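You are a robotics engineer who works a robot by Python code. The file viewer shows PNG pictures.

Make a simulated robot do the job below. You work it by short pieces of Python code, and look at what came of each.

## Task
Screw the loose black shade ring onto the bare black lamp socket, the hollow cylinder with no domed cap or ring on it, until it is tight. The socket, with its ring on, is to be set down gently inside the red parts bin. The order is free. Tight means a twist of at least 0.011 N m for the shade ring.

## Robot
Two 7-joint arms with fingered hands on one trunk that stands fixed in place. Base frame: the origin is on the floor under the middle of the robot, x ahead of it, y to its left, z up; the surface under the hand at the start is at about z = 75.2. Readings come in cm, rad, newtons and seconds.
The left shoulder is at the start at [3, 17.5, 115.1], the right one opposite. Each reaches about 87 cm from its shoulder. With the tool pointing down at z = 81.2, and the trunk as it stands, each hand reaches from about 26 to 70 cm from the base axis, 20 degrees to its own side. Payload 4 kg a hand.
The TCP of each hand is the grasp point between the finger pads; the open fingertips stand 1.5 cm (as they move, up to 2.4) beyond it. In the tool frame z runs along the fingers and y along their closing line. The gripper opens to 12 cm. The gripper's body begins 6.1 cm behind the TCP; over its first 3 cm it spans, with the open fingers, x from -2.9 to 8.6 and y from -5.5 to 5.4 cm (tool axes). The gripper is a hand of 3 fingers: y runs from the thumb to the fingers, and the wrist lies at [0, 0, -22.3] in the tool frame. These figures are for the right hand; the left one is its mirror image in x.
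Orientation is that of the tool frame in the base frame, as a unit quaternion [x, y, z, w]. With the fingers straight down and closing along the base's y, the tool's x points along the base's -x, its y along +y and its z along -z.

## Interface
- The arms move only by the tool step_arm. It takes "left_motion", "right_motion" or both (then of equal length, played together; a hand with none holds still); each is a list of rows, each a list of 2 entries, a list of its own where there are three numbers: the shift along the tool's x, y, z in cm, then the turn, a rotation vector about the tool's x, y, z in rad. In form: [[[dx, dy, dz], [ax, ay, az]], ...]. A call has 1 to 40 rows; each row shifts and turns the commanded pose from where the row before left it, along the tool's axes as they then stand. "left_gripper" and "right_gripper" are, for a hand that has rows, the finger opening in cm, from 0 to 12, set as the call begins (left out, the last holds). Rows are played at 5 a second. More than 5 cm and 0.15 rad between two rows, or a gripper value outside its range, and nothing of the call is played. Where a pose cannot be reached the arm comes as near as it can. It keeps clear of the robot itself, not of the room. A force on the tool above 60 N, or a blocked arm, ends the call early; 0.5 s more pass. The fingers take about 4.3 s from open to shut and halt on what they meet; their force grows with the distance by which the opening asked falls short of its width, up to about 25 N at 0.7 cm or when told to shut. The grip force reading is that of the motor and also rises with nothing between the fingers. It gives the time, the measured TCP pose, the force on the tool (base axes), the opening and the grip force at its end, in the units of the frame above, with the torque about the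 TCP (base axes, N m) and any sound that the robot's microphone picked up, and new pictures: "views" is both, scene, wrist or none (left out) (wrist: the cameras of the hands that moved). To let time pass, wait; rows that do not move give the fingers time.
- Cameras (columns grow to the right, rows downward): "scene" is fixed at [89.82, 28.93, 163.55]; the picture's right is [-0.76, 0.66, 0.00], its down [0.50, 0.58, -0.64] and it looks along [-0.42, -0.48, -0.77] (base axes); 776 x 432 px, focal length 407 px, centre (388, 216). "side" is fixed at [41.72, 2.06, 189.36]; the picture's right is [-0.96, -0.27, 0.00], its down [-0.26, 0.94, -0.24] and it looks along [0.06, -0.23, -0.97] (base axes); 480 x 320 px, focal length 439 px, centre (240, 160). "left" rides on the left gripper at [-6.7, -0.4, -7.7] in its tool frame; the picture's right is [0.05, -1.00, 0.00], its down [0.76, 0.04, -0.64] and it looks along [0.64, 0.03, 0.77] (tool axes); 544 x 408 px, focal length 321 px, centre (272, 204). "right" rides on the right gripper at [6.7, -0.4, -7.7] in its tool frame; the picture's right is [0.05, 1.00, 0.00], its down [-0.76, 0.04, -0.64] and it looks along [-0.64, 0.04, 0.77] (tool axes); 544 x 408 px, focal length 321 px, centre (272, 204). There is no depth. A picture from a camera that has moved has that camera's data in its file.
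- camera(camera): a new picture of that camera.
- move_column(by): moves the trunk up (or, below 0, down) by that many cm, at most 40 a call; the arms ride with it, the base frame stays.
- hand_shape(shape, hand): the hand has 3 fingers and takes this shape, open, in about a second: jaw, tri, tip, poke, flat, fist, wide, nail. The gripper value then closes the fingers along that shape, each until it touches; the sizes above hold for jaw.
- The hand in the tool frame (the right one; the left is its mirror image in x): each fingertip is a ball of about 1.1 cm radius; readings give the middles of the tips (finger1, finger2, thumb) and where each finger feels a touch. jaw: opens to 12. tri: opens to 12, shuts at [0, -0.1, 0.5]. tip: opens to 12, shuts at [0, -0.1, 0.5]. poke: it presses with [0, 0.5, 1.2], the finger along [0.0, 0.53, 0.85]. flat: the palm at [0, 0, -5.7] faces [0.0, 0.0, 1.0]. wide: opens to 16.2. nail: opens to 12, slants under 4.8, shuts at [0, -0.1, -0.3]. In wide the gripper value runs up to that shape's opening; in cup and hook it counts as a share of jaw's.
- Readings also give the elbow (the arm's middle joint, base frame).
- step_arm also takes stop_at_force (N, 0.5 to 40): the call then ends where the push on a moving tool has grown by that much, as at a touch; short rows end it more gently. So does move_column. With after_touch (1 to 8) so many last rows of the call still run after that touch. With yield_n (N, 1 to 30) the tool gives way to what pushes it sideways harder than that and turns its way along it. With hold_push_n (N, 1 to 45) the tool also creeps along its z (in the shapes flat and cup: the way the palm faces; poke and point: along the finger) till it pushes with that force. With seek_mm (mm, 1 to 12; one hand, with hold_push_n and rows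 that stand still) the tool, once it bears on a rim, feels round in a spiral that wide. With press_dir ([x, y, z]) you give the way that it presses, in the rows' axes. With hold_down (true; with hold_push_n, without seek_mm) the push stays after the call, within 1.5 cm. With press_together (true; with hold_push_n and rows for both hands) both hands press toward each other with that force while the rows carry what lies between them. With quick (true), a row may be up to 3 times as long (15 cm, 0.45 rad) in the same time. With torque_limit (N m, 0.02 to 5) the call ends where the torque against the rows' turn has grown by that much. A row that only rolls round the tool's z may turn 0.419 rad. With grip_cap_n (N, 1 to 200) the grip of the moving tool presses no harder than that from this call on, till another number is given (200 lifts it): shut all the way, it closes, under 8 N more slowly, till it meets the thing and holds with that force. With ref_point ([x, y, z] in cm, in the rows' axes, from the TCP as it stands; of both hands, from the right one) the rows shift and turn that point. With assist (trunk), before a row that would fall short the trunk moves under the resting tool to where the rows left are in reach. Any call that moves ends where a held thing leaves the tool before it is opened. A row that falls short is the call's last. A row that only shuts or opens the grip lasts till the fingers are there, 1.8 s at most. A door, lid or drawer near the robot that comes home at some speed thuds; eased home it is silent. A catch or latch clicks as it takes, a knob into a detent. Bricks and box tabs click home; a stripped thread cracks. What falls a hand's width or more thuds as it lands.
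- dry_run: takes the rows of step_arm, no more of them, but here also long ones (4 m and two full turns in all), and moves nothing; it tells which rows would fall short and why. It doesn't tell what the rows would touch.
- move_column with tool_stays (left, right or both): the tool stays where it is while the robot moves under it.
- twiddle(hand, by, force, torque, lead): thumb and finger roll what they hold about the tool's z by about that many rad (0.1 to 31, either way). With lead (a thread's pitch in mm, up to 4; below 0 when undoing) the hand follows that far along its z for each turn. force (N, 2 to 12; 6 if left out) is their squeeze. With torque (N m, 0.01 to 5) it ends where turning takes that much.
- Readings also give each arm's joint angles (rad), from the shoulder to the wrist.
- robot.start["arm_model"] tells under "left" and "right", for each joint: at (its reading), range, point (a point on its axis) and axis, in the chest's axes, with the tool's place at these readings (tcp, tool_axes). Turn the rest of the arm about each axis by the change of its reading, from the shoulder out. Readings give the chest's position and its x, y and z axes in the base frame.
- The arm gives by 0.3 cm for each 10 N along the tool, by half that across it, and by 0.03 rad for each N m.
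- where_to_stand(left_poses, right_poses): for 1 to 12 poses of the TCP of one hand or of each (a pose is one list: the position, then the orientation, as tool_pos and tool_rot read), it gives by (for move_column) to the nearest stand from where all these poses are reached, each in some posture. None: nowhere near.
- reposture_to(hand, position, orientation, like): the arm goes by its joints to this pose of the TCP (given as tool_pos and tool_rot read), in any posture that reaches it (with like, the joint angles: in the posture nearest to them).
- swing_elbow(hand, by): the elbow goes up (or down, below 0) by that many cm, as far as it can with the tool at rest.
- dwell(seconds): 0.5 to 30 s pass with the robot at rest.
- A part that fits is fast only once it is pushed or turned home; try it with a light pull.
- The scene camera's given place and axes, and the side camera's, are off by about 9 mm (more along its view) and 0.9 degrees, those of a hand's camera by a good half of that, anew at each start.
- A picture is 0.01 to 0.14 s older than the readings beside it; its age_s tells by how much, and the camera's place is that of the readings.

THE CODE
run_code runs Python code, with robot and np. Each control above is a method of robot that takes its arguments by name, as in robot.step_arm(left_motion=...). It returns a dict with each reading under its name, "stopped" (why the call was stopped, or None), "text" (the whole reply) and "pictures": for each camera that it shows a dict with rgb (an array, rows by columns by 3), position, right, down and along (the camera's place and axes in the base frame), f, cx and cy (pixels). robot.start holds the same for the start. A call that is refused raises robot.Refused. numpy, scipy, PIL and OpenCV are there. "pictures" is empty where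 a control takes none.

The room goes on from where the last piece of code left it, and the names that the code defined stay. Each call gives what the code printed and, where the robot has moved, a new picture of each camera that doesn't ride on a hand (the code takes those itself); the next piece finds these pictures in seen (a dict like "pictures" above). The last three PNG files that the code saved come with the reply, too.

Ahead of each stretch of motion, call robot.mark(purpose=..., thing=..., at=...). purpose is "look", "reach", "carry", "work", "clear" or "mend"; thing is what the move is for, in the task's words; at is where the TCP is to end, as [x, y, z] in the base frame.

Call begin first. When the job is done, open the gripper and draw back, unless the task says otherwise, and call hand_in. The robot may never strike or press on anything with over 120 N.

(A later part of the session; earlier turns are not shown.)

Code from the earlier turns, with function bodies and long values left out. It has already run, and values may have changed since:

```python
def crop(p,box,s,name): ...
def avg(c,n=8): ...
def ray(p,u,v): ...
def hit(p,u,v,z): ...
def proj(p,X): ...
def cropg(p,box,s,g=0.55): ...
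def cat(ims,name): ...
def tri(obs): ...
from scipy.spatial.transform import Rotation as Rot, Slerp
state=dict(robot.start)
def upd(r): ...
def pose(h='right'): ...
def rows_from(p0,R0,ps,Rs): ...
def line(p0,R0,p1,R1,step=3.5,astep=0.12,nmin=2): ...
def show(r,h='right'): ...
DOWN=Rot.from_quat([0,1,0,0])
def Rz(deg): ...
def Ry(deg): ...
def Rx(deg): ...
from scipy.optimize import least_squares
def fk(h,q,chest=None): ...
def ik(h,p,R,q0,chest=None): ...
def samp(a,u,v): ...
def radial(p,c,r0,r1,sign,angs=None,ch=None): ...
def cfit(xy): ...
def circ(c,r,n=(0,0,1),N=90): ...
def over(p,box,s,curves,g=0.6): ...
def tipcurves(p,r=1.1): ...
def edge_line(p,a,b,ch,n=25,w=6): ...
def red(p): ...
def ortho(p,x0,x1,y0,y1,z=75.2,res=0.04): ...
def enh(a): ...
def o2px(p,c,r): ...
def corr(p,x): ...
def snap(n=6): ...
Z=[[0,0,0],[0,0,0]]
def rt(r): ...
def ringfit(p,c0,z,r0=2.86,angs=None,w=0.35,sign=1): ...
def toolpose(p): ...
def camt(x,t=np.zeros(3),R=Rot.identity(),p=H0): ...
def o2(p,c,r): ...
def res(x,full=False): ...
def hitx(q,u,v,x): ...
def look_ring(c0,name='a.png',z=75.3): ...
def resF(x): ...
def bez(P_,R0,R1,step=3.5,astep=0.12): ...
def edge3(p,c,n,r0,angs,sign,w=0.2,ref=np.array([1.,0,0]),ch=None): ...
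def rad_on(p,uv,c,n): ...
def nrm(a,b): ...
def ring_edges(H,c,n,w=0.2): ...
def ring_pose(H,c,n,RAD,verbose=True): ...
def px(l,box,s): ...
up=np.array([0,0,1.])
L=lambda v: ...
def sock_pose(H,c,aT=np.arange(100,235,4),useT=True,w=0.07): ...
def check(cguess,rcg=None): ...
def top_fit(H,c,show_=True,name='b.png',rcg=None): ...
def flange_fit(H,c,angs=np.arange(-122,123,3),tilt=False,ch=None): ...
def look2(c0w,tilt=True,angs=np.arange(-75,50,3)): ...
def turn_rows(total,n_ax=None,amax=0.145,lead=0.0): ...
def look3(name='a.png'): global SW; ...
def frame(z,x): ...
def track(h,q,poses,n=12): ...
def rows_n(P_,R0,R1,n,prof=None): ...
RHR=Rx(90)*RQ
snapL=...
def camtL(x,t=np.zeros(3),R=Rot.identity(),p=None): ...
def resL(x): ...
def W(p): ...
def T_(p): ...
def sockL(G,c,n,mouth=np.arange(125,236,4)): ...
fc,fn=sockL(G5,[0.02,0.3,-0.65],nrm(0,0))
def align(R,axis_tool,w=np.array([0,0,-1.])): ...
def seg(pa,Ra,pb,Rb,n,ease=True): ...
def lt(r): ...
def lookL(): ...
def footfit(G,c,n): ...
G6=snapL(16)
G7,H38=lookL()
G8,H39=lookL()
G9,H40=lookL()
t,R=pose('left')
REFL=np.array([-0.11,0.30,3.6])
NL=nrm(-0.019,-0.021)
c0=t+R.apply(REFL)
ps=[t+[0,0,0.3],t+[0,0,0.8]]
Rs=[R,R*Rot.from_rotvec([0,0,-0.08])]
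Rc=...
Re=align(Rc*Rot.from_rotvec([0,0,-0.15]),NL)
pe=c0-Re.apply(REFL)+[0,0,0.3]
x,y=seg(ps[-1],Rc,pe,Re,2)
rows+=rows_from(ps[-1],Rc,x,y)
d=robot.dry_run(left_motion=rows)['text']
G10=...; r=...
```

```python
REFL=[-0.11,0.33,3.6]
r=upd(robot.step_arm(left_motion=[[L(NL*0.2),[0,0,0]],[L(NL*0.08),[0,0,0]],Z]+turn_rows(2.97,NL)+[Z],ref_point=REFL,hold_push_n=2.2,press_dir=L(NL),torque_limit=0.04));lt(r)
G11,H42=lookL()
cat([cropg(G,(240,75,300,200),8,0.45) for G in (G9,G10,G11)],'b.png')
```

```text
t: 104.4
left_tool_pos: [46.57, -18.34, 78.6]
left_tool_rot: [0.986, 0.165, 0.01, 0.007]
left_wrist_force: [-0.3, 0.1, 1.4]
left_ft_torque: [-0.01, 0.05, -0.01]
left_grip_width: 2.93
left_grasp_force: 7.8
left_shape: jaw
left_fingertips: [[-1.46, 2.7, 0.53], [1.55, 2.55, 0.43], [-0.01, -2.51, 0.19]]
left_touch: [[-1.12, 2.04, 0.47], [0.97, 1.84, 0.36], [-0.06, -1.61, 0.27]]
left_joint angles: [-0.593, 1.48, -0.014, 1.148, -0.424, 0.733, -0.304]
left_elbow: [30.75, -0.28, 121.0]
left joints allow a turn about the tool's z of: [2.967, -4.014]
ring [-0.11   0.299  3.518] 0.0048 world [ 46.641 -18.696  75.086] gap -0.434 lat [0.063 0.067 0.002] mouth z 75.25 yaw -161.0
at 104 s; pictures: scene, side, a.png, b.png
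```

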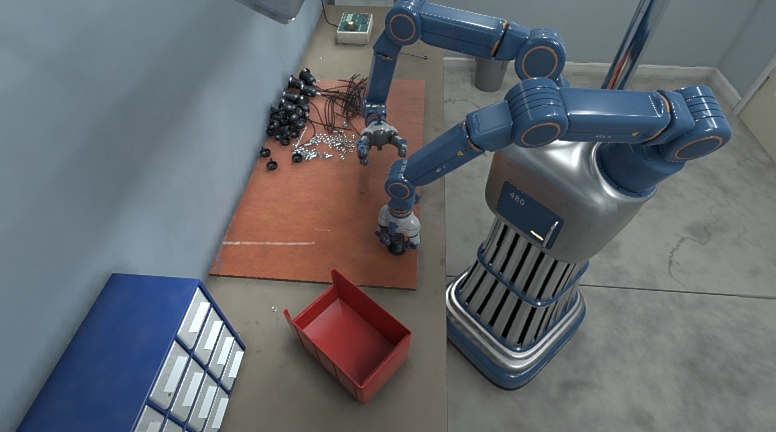

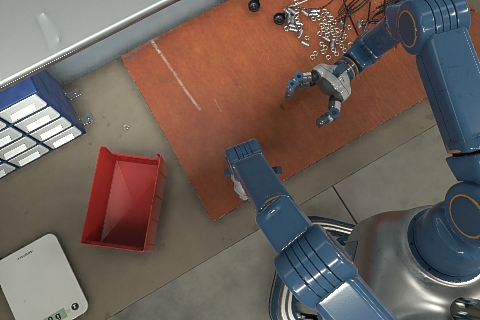

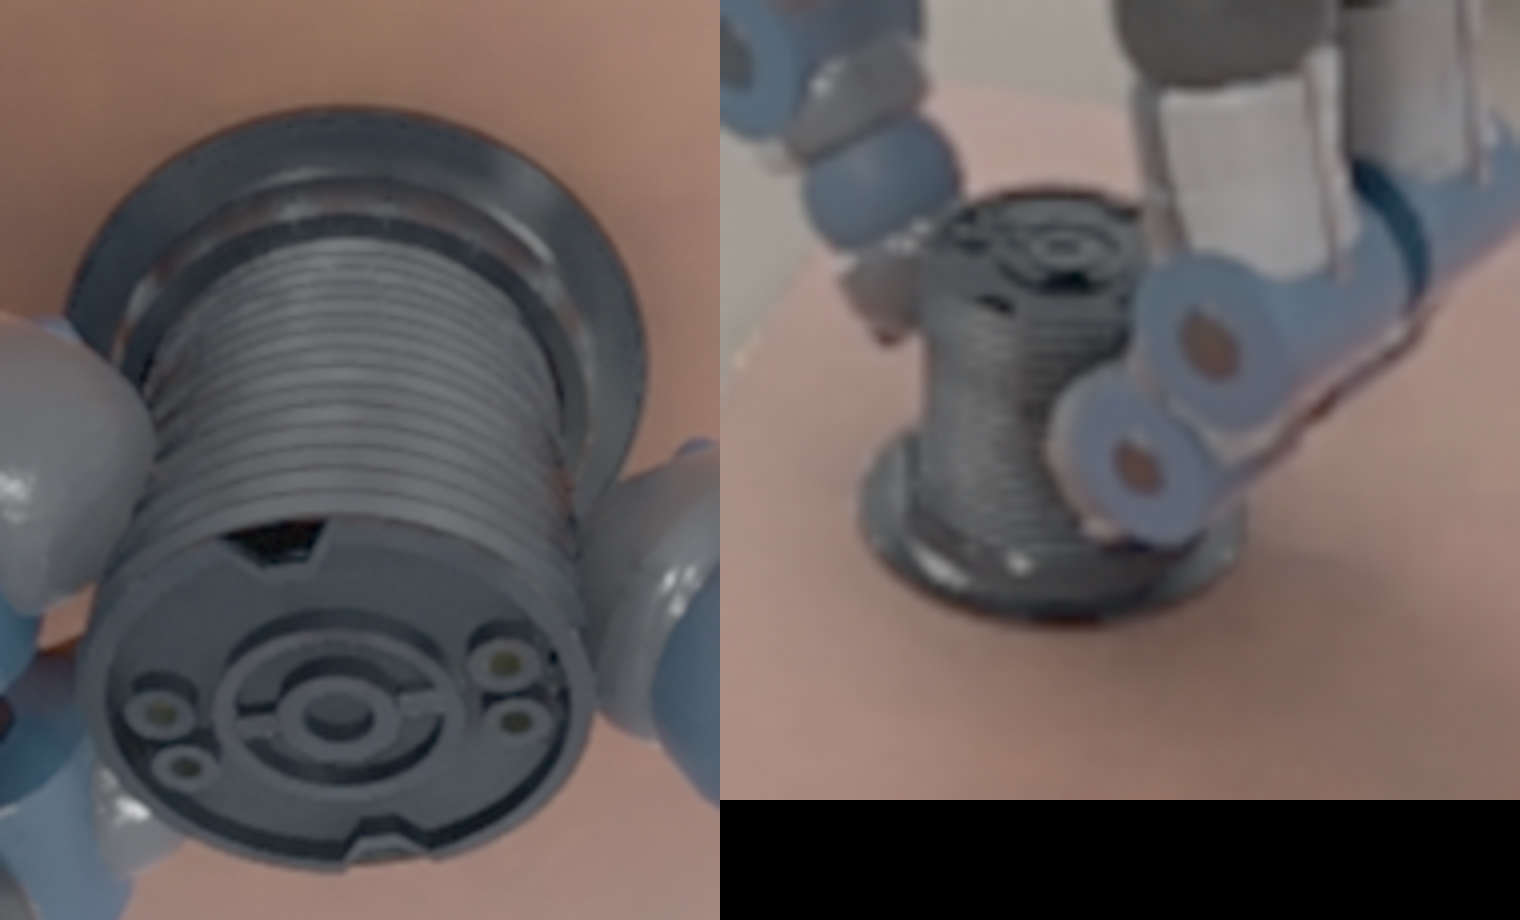

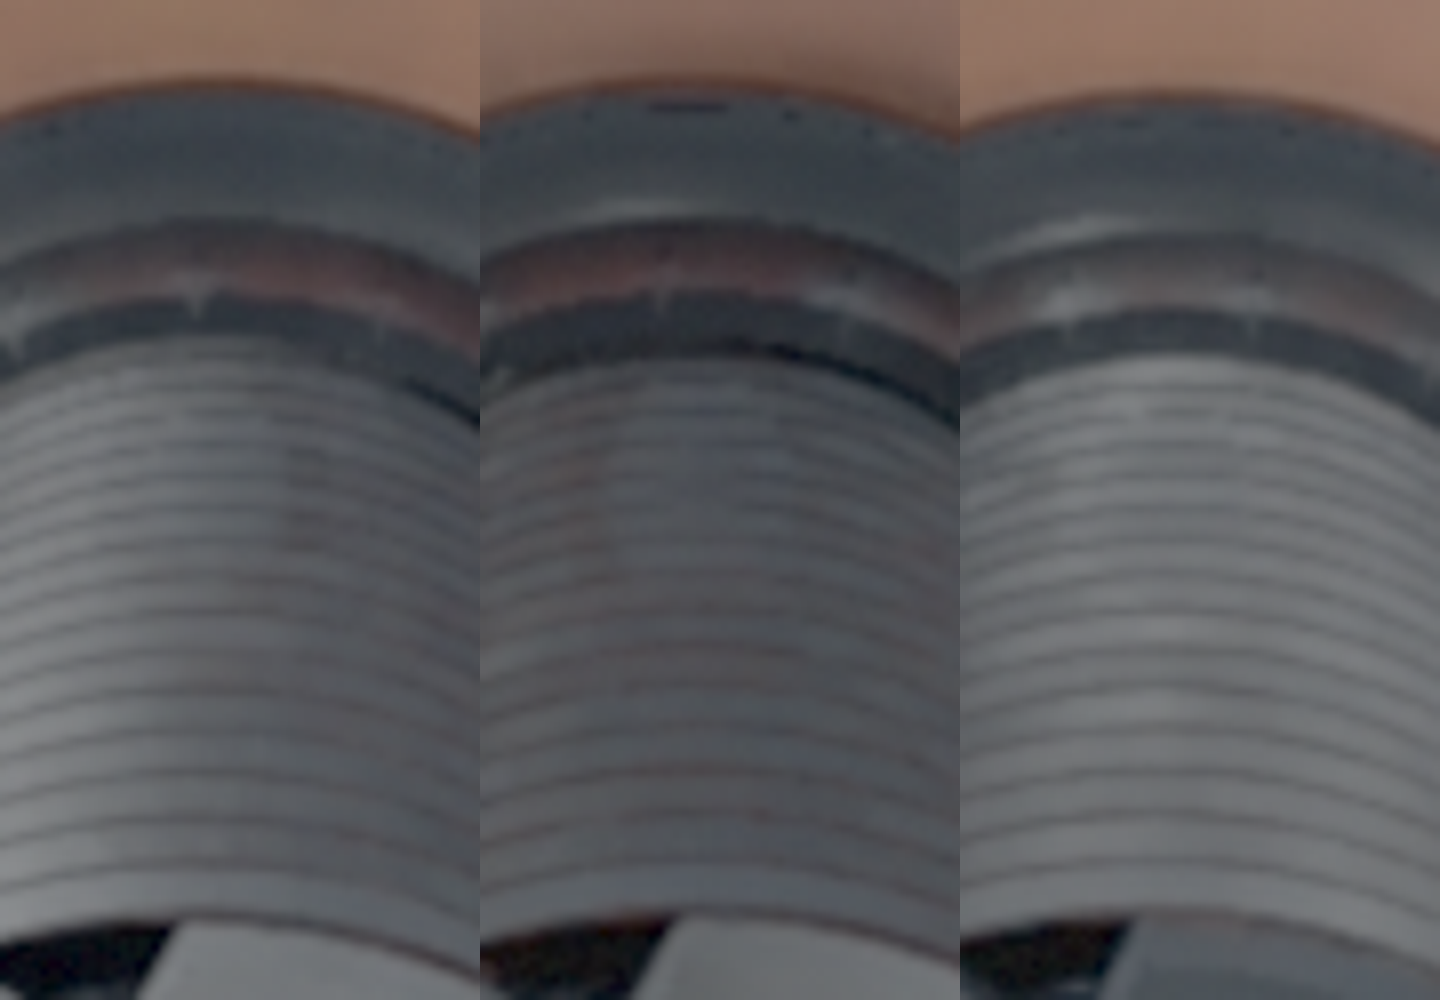

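```python
r=upd(robot.step_arm(left_motion=turn_rows(2.68,NL)+[Z],ref_point=REFL,hold_push_n=2.2,press_dir=L(NL),torque_limit=0.04));lt(r)
G12,H43=lookL()
cat([cropg(G,(240,75,300,200),8,0.45) for G in (G9,G11,G12)],'b.png')
```

```text
t: 109.2
left_tool_pos: [47.08, -19.05, 78.46]
left_tool_rot: [-0.385, 0.923, 0.007, -0.015]
left_wrist_force: [-0.4, -0.6, 1.9]
left_ft_torque: [0.01, -0.02, 0.02]
left_grip_width: 2.93
left_grasp_force: 7.7
left_shape: jaw
left_fingertips: [[-1.64, 2.7, 0.31], [1.55, 2.55, 0.43], [-0.01, -2.51, 0.19]]
left_touch: [[-1.18, 2.02, 0.44], [0.9, 1.81, 0.37], [-0.04, -1.71, 0.2]]
left_joint angles: [-0.354, 1.592, 0.45, 1.011, -0.956, 1.009, -2.806]
left_elbow: [33.58, 3.9, 115.84]
left joints allow a turn about the tool's z of: [0.175, -6.283]
ring [-0.129  0.271  3.417] 0.0034 world [ 46.865 -18.763  75.049] gap -0.535 lat [0.043 0.038 0.002] mouth z 75.11 yaw 45.3
at 109 s; pictures: scene, side, a.png, b.png
```

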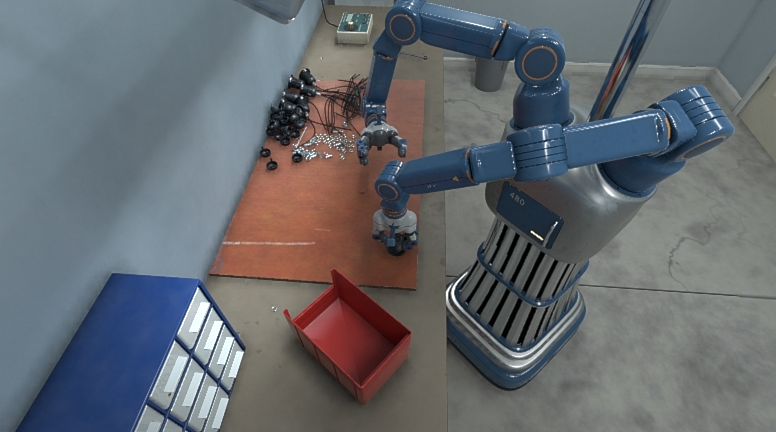

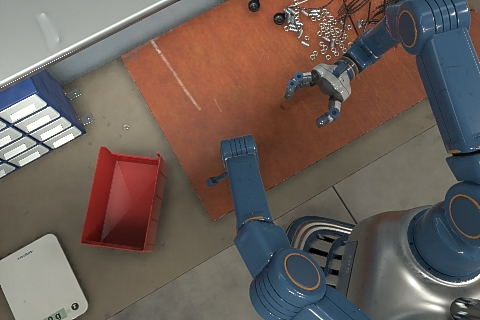

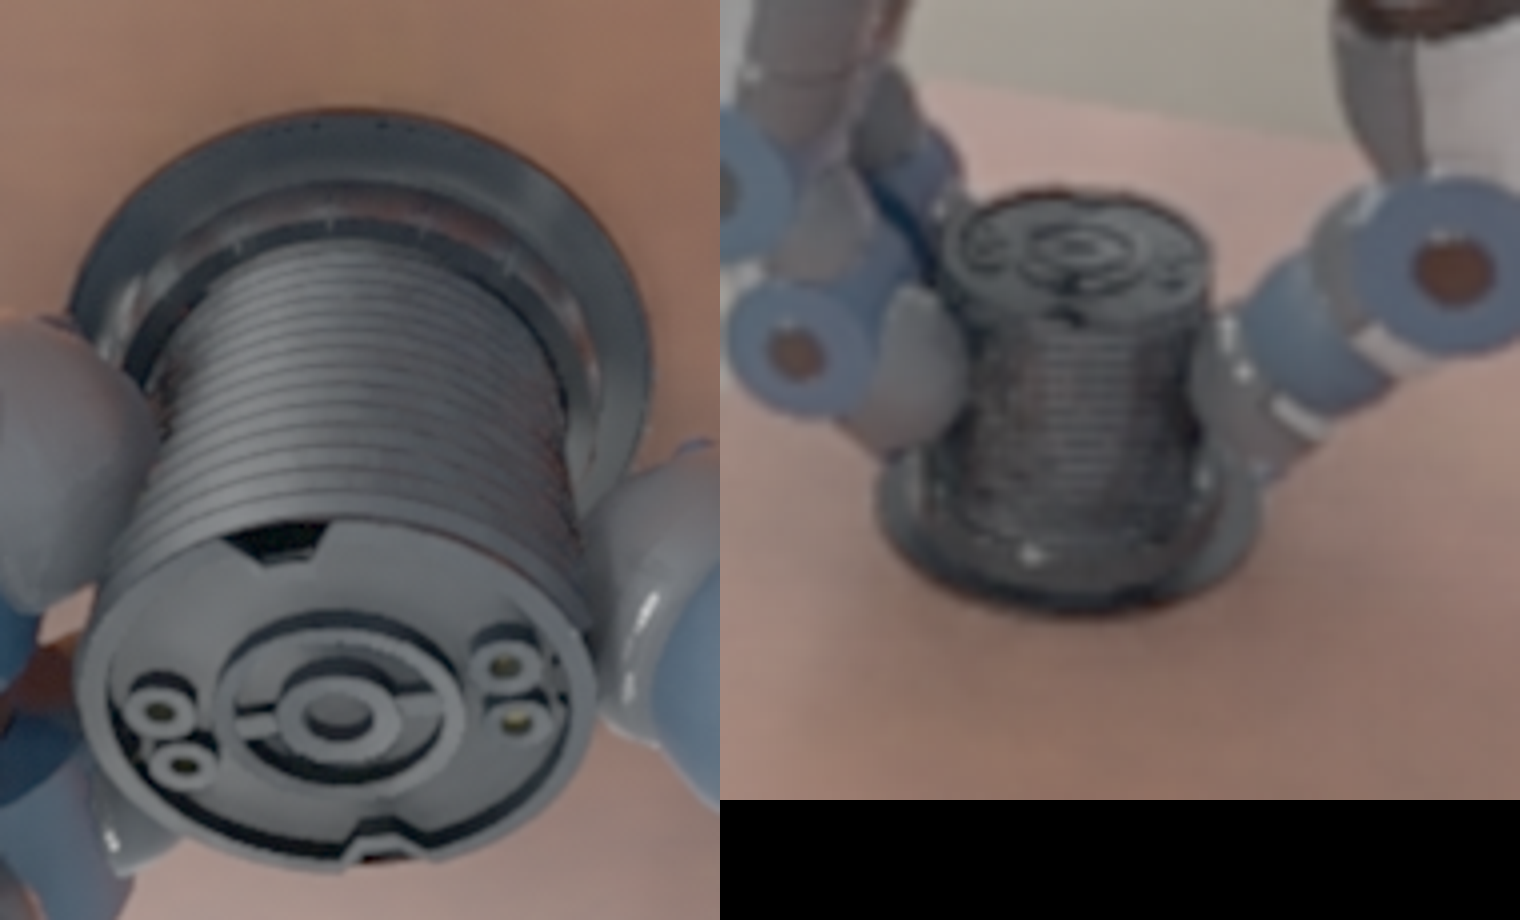

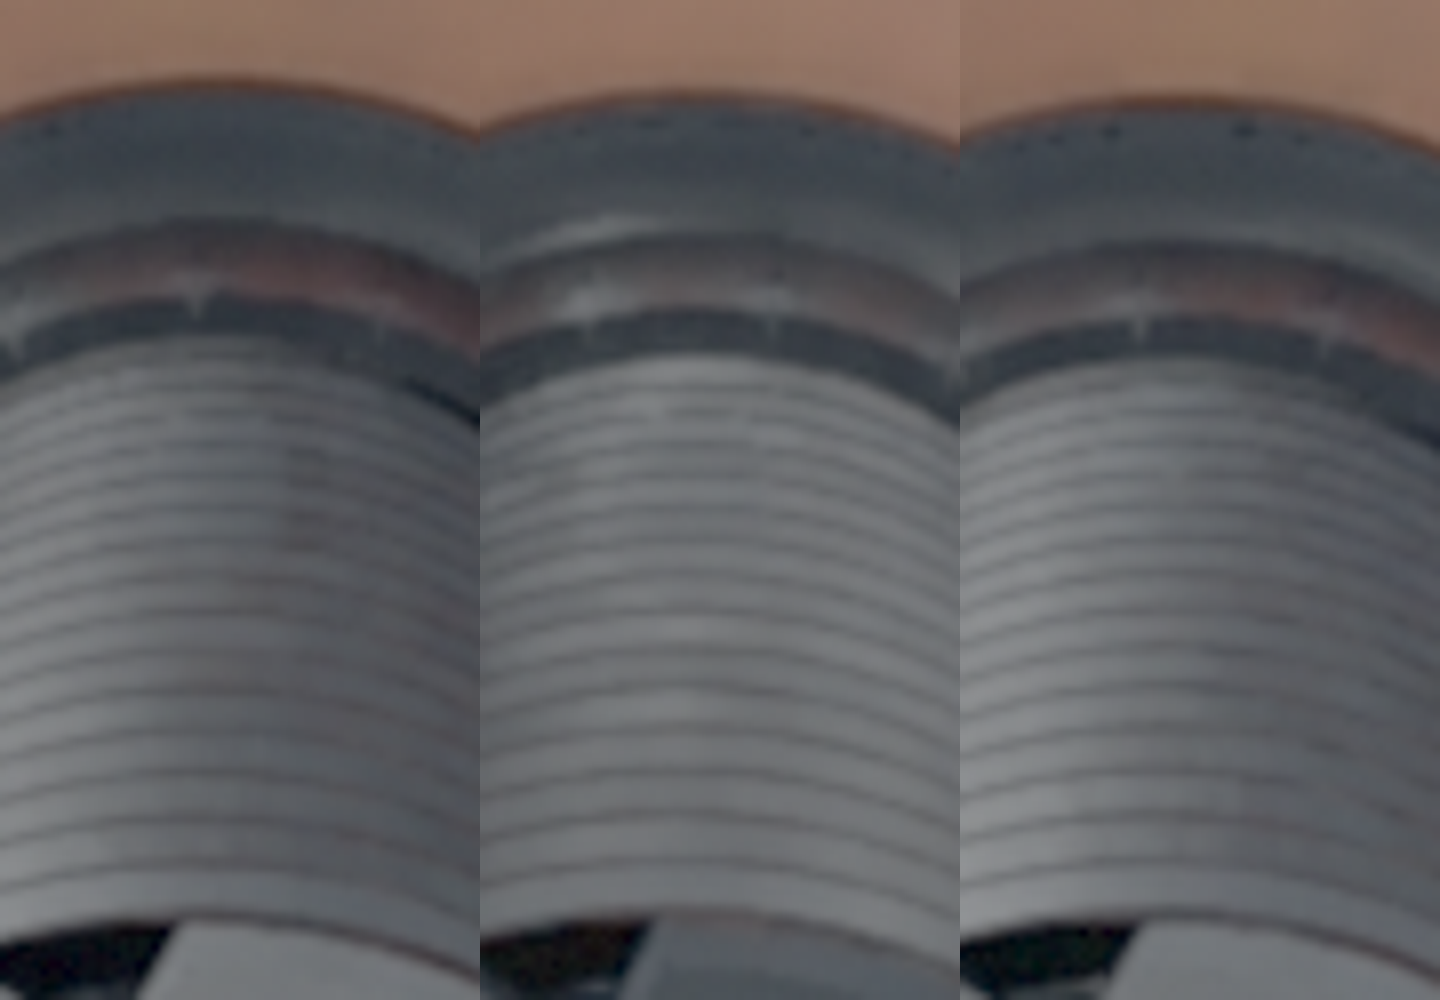

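```python
t,R=pose('left');p0,R0=pose()
LH=np.array([42,4.0,101]);RLh=align(Rx(-90)*Rz(-90)*DOWN,NL,np.array([0,-1.,0]))
rolls=[0,0.12,0.3]+[0.41]*7+[0.3]
Rs=[];Rc=R
for a_ in rolls: Rc=Rc*Rot.from_rotvec([0,0,-a_]);Rs.append(Rc)
rv=(Rc.inv()*RLh).as_rotvec();print(rv,np.linalg.norm(rv))
w=np.r_[0.8,np.ones(10),0.75,0.45,0.2];w=np.cumsum(w)/w.sum()
Rs+=[Rc*Rot.from_rotvec(rv*x) for x in w];n=len(Rs)
def bezpts(P_,n):
    from math import comb
    P_=np.array(P_,float);k=len(P_)-1;u=np.linspace(0,1,400)
    C=sum(comb(k,i)*np.outer((1-u)**(k-i)*u**i,P_[i]) for i in range(k+1));Ls=np.r_[0,np.cumsum(np.linalg.norm(np.diff(C,axis=0),axis=1))]
    tt=np.arange(1,n+1)/n;return [np.array([np.interp(x*Ls[-1],Ls,C[:,j]) for j in range(3)]) for x in 3*tt**2-2*tt**3]
ll=rows_from(t,R,bezpts([t,t+[0,0,14],LH+[2,-12,-2],LH],n),Rs)+[Z]*2
ringH=LH+RLh.apply([-0.12,0.29,3.38])
RT=ringH-RHR.apply([0,0.15,4.5])
rr=[Z]*(n+2-14)+rows_n([p0,p0+[2,3,8],RT+[0,-12,0],RT],R0,RHR,14)
d=robot.dry_run(left_motion=ll,right_motion=rr)['text'];print(d)
robot.mark(purpose='reach',thing='shade ring, to hold it for tightening',at=L(ringH))
if d.startswith('every'):
  try:
    r=upd(robot.step_arm(left_motion=ll,right_motion=rr,right_gripper=6.2));print(r['text'])
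    G13=snapL();H44=snap();H44['lpose']=pose('left')
    cat([cropg(G13,(160,40,380,300),3,0.5),cropg(H44,(160,20,380,280),3,0.5)],'a.png')
  except robot.Refused as e: print(e)
```

```text
[-0.3   -1.53  -0.253] 1.57975318638274
every row is in reach
left fingertips at the last pose, as now bent (base frame): [[44.5, 3.7, 102.6], [44.3, 3.7, 99.5], [39.3, 3.7, 101.0]]
right fingertips at the last pose, as now bent (base frame): [[47.3, -3.3, 102.6], [47.2, -3.3, 99.6], [37.0, -3.5, 101.1]]
row 3 steps farther than a row can; nothing moved
at 109 s; pictures: scene, side
```

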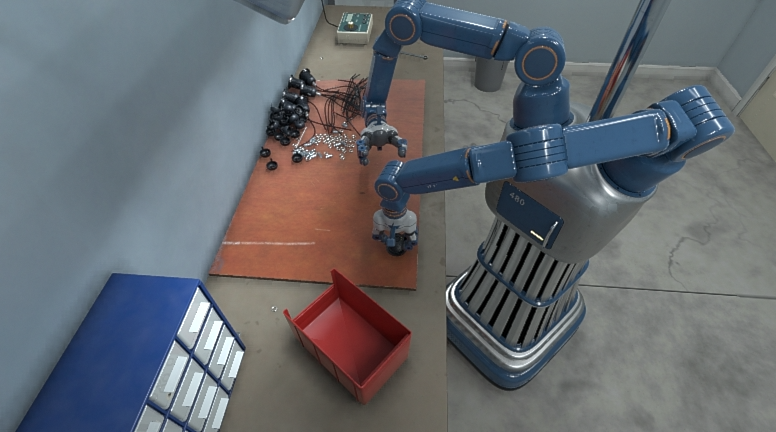

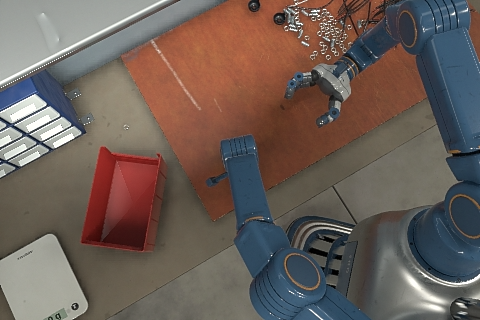

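```python
w=np.r_[0,0.3,0.7,np.ones(27),0.8,0.5,0.2];w=np.cumsum(w)/w.sum();n=len(w)
ROLL=-3.92;Rend0=R*Rot.from_rotvec([0,0,ROLL]);tv=(RLh*Rend0.inv()).as_rotvec();print(tv)
sm=lambda x:3*x**2-2*x**3
Rs=[Rot.from_rotvec(tv*(0.5*x+0.5*sm(x)))*R*Rot.from_rotvec([0,0,ROLL*x]) for x in w]
t1=t+[0,0,0.5]
ll=rows_from(t,R,[t1]+bezpts([t1,t1+[0,0,14],LH+[2,-12,-2],LH],n-1),Rs)
rr=[Z]*(n-15)+rows_n([p0,p0+[2,3,8],RT+[0,-12,0],RT],R0,RHR,15)
print(max(np.linalg.norm(x[1]) for x in ll),max(np.linalg.norm(x[0]) for x in rr))
d=robot.dry_run(left_motion=ll,right_motion=rr)['text'];print(d)
if d.startswith('every'):
    r=upd(robot.step_arm(left_motion=ll,right_motion=rr,right_gripper=6.2));print(r['text'])
    G13=snapL();H44=snap();H44['lpose']=pose('left')
    cat([cropg(G13,(160,40,380,300),3,0.5),cropg(H44,(160,20,380,280),3,0.5)],'a.png')
```

```text
[-1.553 -0.041  0.044]
0.14797781427098503 3.6981829972274696
every row is in reach
left fingertips at the last pose, as now bent (base frame): [[44.5, 3.7, 102.6], [44.4, 3.7, 99.5], [39.3, 3.7, 101.0]]
right fingertips at the last pose, as now bent (base frame): [[47.2, -3.3, 102.6], [47.1, -3.3, 99.6], [36.9, -3.5, 101.1]]
t: 116.4
left_tool_pos: [41.93, 4.04, 100.94]
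left_tool_rot: [0.499, 0.508, -0.49, 0.503]
left_wrist_force: [0.0, -0.3, -0.3]
left_ft_torque: [0.01, -0.02, -0.04]
left_grip_width: 2.91
left_grasp_force: 8.0
left_shape: jaw
left_fingertips: [[-1.48, 2.74, 0.47], [1.55, 2.55, 0.43], [-0.01, -2.51, 0.19]]
left_touch: [[-1.13, 1.92, 0.39], [0.9, 1.77, 0.35], [-0.05, -1.57, 0.26]]
left_joint angles: [1.0, 1.155, 0.853, 1.96, 0.487, 0.796, -0.775]
left_elbow: [22.4, 44.58, 117.34]
right_tool_pos: [42.01, -3.79, 101.08]
right_tool_rot: [0.5, 0.501, 0.499, -0.5]
right_wrist_force: [1.0, -0.1, 0.8]
right_ft_torque: [0.03, -0.01, -0.03]
right_grip_width: 6.26
right_grasp_force: 0.0
right_shape: nail
right_fingertips: [[1.44, 4.12, 0.17], [-1.54, 4.05, 0.18], [-0.03, -4.29, 0.05]]
right_joint angles: [0.328, 0.901, 0.012, 1.929, 1.155, 1.323, -1.264]
right_elbow: [29.66, -32.23, 128.93]
left joints allow a turn about the tool's z of: [3.491, -4.189]
right joints allow a turn about the tool's z of: [4.363, -3.316]
trunk travel left (down, up): [-21.3, 32.7]
chest position: [0.1, -0.05, 115.13]
chest axes: [[1.0, 0.0, -0.0004], [0.0, 1.0, 0.0], [0.0004, 0.0, 1.0]]
at 116 s; pictures: scene, side, a.png
```

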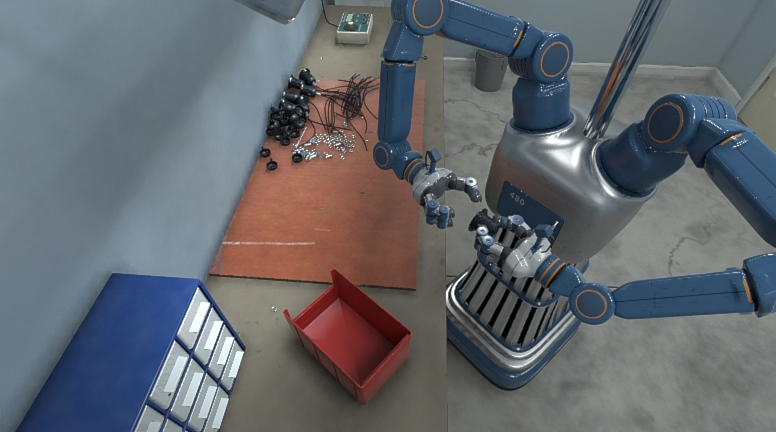

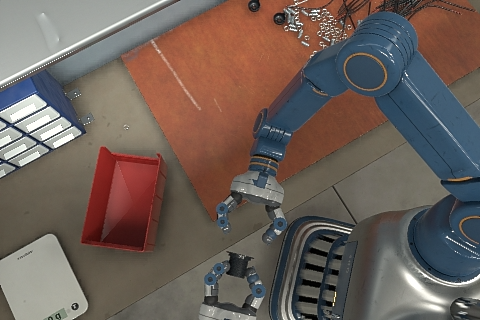

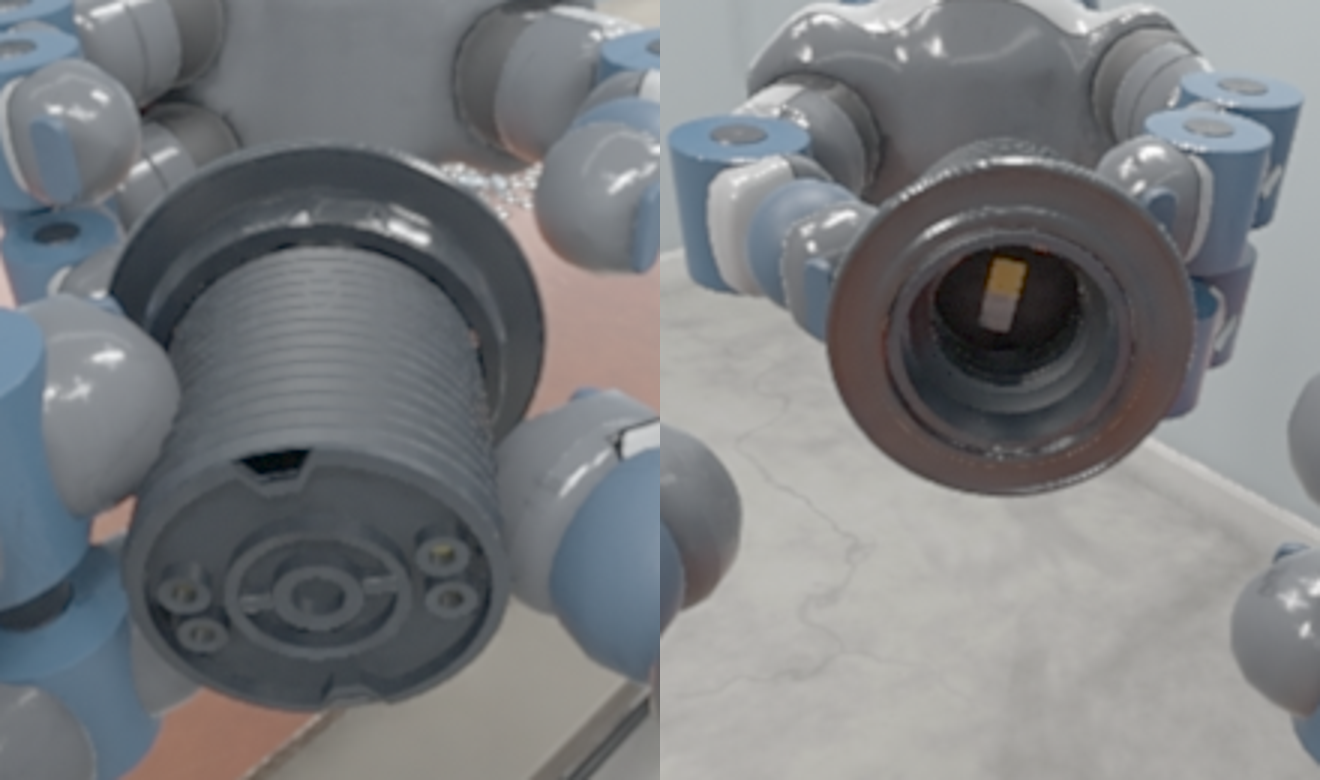

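```python
fe=px([(168,330),(176,385),(215,440),(280,480),(360,495),(440,478),(500,425),(535,335),(525,265),(480,200),(205,222),(180,272),(350,154)],np.array([160,20,0,0]),3)
q=T_(H44);t,R=pose();tl,Rl=pose('left');nn=R.inv().apply(-Rl.apply(NL))
s=least_squares(lambda x:rad_on(q,fe,x,nn)-2.88,[0,0.15,4.5]);print(s.x,s.fun.round(2),nn,R.inv().apply(tl+Rl.apply([-0.12,0.29,3.33])-t))
s2=least_squares(lambda x:rad_on(q,fe,x[:3],nrm(*x[3:]))-2.88,[0,0.15,4.5,0,0]);print(s2.x,s2.fun.round(2))
fl=0.5*(s.x+R.inv().apply(tl+Rl.apply([-0.12,0.29,3.33])-t));fl[1]=s.x[1]
tgt=t+R.apply(fl-[0,0.12,-0.15])
robot.mark(purpose='reach',thing='shade ring, to hold it for tightening',at=L(tgt))
r=upd(robot.step_arm(right_motion=line(t,R,tgt,R,step=1.5)));rt(r)
G14=snapL();H45=snap();H45['lpose']=pose('left')
cat([cropg(G14,(140,40,400,300),3,0.5),cropg(H45,(140,70,400,330),3,0.5)],'a.png')
```

```text
[-0.015  0.207  4.763] [-0.01  0.03 -0.02 -0.05  0.01  0.08 -0.01 -0.04 -0.03  0.    0.03 -0.03
  0.03] [-0.003  0.001  1.   ] [-0.056  0.292  4.505]
[-0.042  0.194  4.855 -0.031  0.03 ] [-0.    0.05  0.01 -0.05 -0.01  0.06 -0.02 -0.02 -0.    0.01  0.01 -0.04
  0.  ]
t: 117.7
right_tool_pos: [42.18, 1.0, 101.07]
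right_tool_rot: [0.499, 0.502, 0.499, -0.5]
right_wrist_force: [-0.5, -0.1, 0.4]
right_ft_torque: [-0.01, 0.01, -0.01]
right_grip_width: 6.26
right_grasp_force: 0.1
right_shape: nail
right_fingertips: [[1.44, 4.12, 0.17], [-1.54, 4.05, 0.18], [-0.03, -4.29, 0.05]]
right_joint angles: [0.269, 0.937, 0.07, 1.953, 1.241, 1.236, -1.297]
right_elbow: [30.83, -30.23, 128.79]
right joints allow a turn about the tool's z of: [4.363, -3.491]
at 118 s; pictures: scene, side, a.png
```

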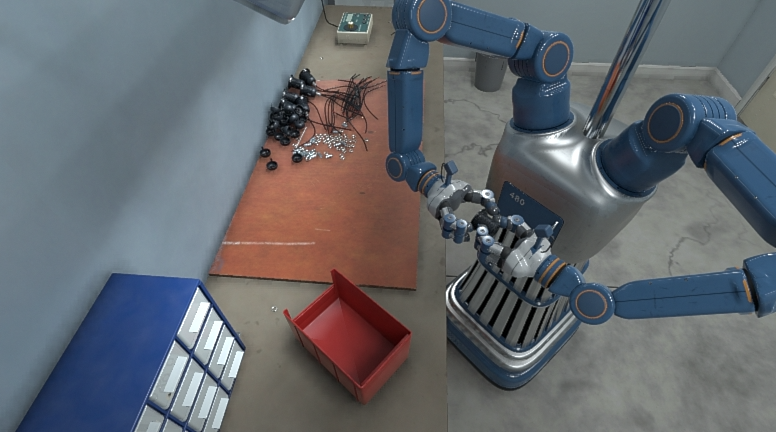

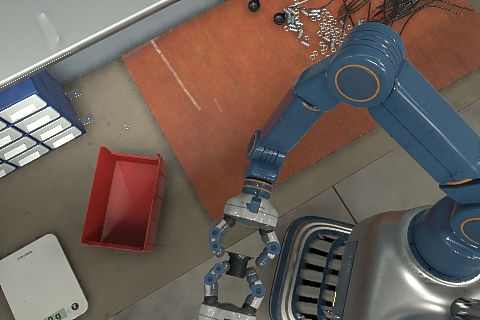

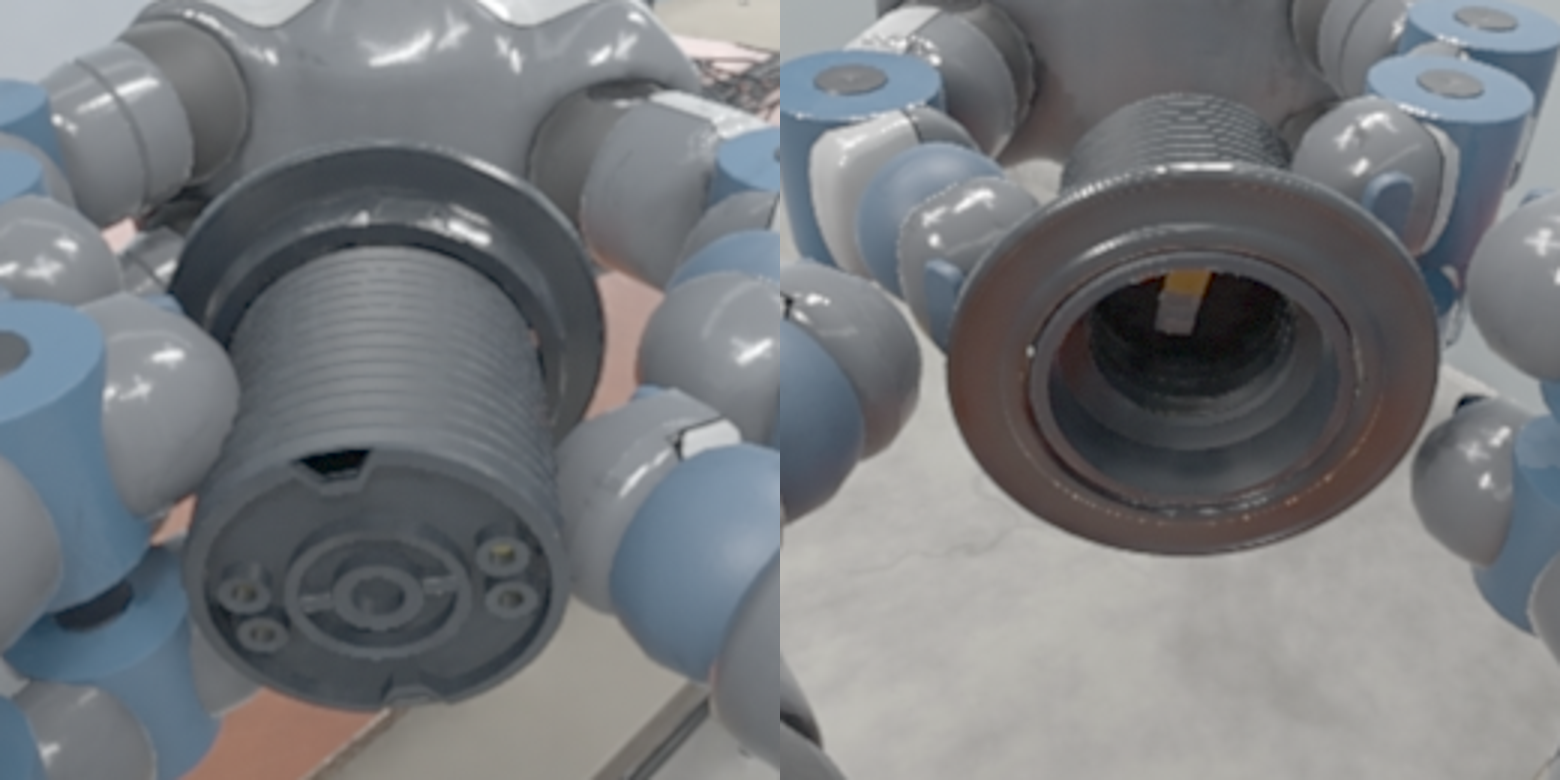

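```python
fe=px([(167,365),(180,430),(230,495),(310,540),(410,556),(520,537),(600,488),(648,415),(659,350),(630,265),(560,195),(410,160),(250,222),(185,290)],np.array([140,70,0,0]),3)
s=least_squares(lambda x:rad_on(T_(H45),fe,x,nn)-2.88,[0,0.15,0]);print(s.x,s.fun.round(2))
r=upd(robot.step_arm(right_motion=[Z],right_gripper=0,grip_cap_n=4));rt(r)
H46=snap();G15=snapL()
if isinstance(r.get('right_touch'),list) and sum(isinstance(x,list) for x in r['right_touch'])==3:
    robot.mark(purpose='work',thing='screw the shade ring tight',at=state['right_tool_pos'])
    REFR=[0,0.12,-0.1]
    r=upd(robot.step_arm(right_motion=turn_rows(1.6,up,amax=0.12),ref_point=REFR,torque_limit=0.03));print(r['text'])
G16=snapL();H47=snap()
cat([cropg(H46,(140,70,400,330),3,0.5),cropg(H47,(140,70,400,330),3,0.5)],'a.png')
cat([cropg(G15,(140,40,400,300),3,0.5),cropg(G16,(140,40,400,300),3,0.5)],'b.png')
```

```text
[-0.002  0.092 -0.099] [-0.02 -0.    0.    0.01  0.    0.03  0.01 -0.04 -0.04 -0.03  0.05  0.06
 -0.04 -0.  ]
t: 118.7
right_tool_pos: [42.18, 1.01, 101.05]
right_tool_rot: [0.5, 0.5, 0.5, -0.5]
right_wrist_force: [-0.7, 0.1, 1.2]
right_mean force: [-0.23, 0.39, 0.29]
right_ft_torque: [-0.03, -0.02, -0.01]
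right_grip_width: 5.12
right_grasp_force: 4.1
right_shape: nail
right_fingertips: [[1.61, 3.59, -0.16], [-1.48, 3.55, -0.18], [0.07, -3.79, -0.31]]
right_touch: [[1.09, 2.69, -0.14], [-1.05, 2.6, -0.35], [-0.15, -2.73, -0.27]]
right_joint angles: [0.269, 0.937, 0.07, 1.953, 1.241, 1.234, -1.297]
right_elbow: [30.81, -30.16, 128.74]
right joints allow a turn about the tool's z of: [4.363, -3.491]
t: 122.2
left_tool_pos: [42.0, 4.15, 100.99]
left_tool_rot: [0.499, 0.511, -0.489, 0.501]
left_wrist_force: [2.1, -0.4, 0.4]
left_ft_torque: [0.08, 0.02, 0.1]
left_grip_width: 2.92
left_grasp_force: 7.8
left_shape: jaw
left_fingertips: [[-1.48, 2.74, 0.47], [1.55, 2.55, 0.43], [-0.01, -2.51, 0.19]]
left_touch: [[-1.01, 2.05, 0.47], [0.92, 1.78, 0.39], [-0.14, -1.58, 0.35]]
left_joint angles: [0.997, 1.15, 0.852, 1.96, 0.489, 0.798, -0.768]
left_elbow: [22.18, 44.53, 117.51]
right_tool_pos: [42.33, 1.1, 101.12]
right_tool_rot: [0.708, -0.007, -0.011, -0.706]
right_wrist_force: [-1.9, 2.0, 1.0]
right_ft_torque: [-0.01, 0.02, -0.02]
right_grip_width: 5.05
right_grasp_force: 4.3
right_shape: nail
right_fingertips: [[1.45, 3.62, -0.19], [-1.56, 3.65, -0.31], [0.05, -3.73, -0.34]]
right_touch: [[1.1, 2.74, -0.18], [-1.25, 2.73, -0.2], [-0.12, -2.75, -0.3]]
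right_joint angles: [0.155, 0.932, -0.061, 1.948, 1.306, 1.326, 0.283]
right_elbow: [31.69, -27.52, 129.54]
right joints allow a turn about the tool's z of: [2.618, -5.061]
trunk travel left (down, up): [-21.3, 32.7]
chest position: [0.11, -0.05, 115.05]
chest axes: [[1.0, 0.0, -0.0004], [0.0, 1.0, 0.0], [0.0004, 0.0, 1.0]]
at 122 s; pictures: scene, side, a.png, b.png
```

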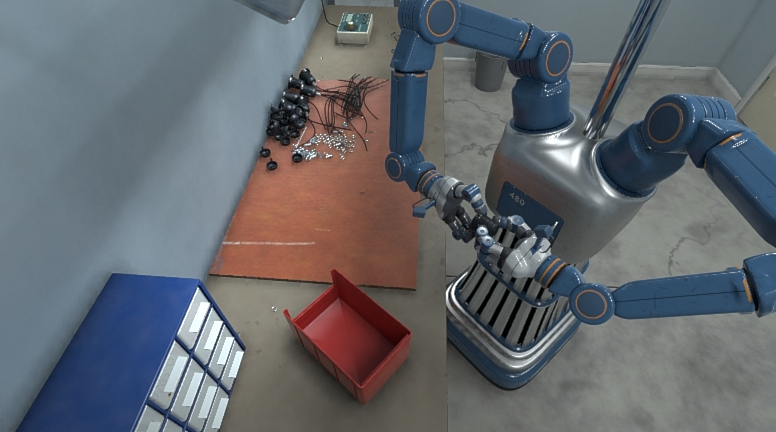

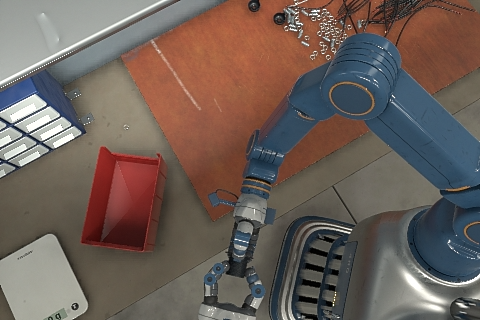

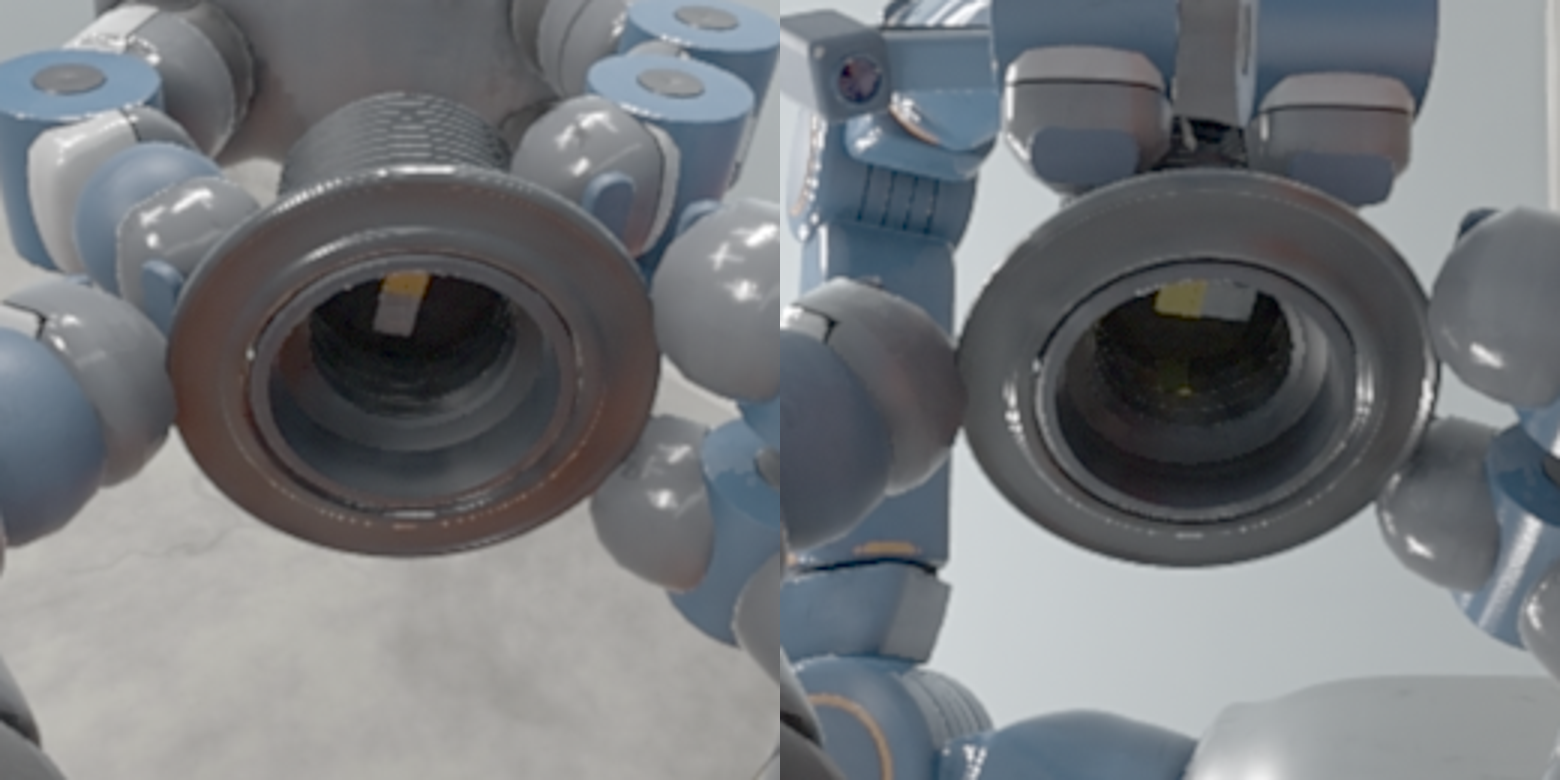

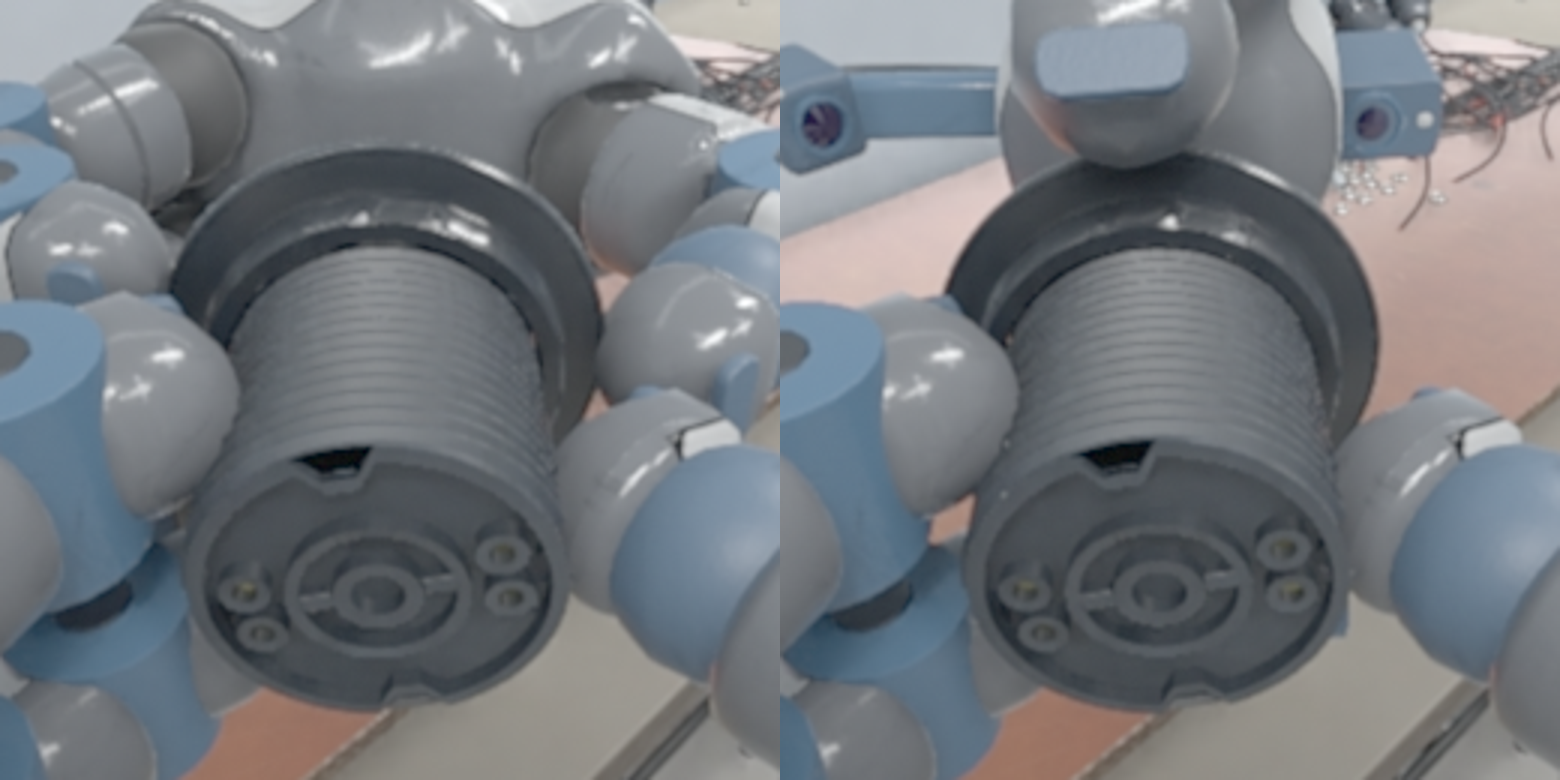

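```python
t,R=pose();rows=turn_rows(2.4,up,amax=0.12,lead=0.25)
rows[0][0]=L(np.array(rows[0][0])+R.inv().apply([-0.05,0.02,0]))
r=upd(robot.step_arm(right_motion=rows,ref_point=[0,0.1,-0.1],torque_limit=0.03));print(r['text'])
G17=snapL();H48=snap()
cat([cropg(H47,(140,70,400,330),3,0.5),cropg(H48,(140,70,400,330),3,0.5)],'a.png')
cat([cropg(G16,(140,40,400,300),3,0.5),cropg(G17,(140,40,400,300),3,0.5)],'b.png')
```

```text
t: 127.1
left_tool_pos: [41.94, 4.06, 101.03]
left_tool_rot: [0.5, 0.511, -0.489, 0.5]
left_wrist_force: [1.5, -0.7, -0.4]
left_ft_torque: [-0.01, 0.02, 0.01]
left_grip_width: 3.03
left_grasp_force: 8.3
left_shape: jaw
left_fingertips: [[-1.48, 2.65, 0.35], [1.54, 2.35, 0.44], [-0.01, -2.51, 0.19]]
left_touch: [[-1.09, 1.94, 0.4], [1.05, 1.82, 0.26], [-0.08, -1.63, 0.35]]
left_joint angles: [0.995, 1.148, 0.852, 1.958, 0.489, 0.799, -0.766]
left_elbow: [22.3, 44.69, 117.36]
right_tool_pos: [42.3, 1.19, 101.04]
right_tool_rot: [-0.248, 0.663, 0.662, 0.248]
right_wrist_force: [-0.4, 0.7, -0.3]
right_ft_torque: [0.03, 0.01, -0.01]
right_grip_width: 5.02
right_grasp_force: 3.7
right_shape: nail
right_fingertips: [[1.53, 3.49, -0.33], [-1.6, 3.53, -0.18], [0.05, -3.73, -0.34]]
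right_touch: [[1.1, 2.68, -0.18], [-1.19, 2.68, -0.26], [0.01, -2.69, -0.15]]
right_joint angles: [0.019, 0.951, -0.227, 1.948, 1.388, 1.443, 2.651]
right_elbow: [32.23, -24.35, 130.18]
right joints allow a turn about the tool's z of: [0.349, -5.76]
trunk travel left (down, up): [-21.3, 32.7]
chest position: [0.17, -0.01, 115.11]
chest axes: [[1.0, 0.0, -0.0004], [0.0, 1.0, 0.0], [0.0004, 0.0, 1.0]]
at 127 s; pictures: scene, side, a.png, b.png
```

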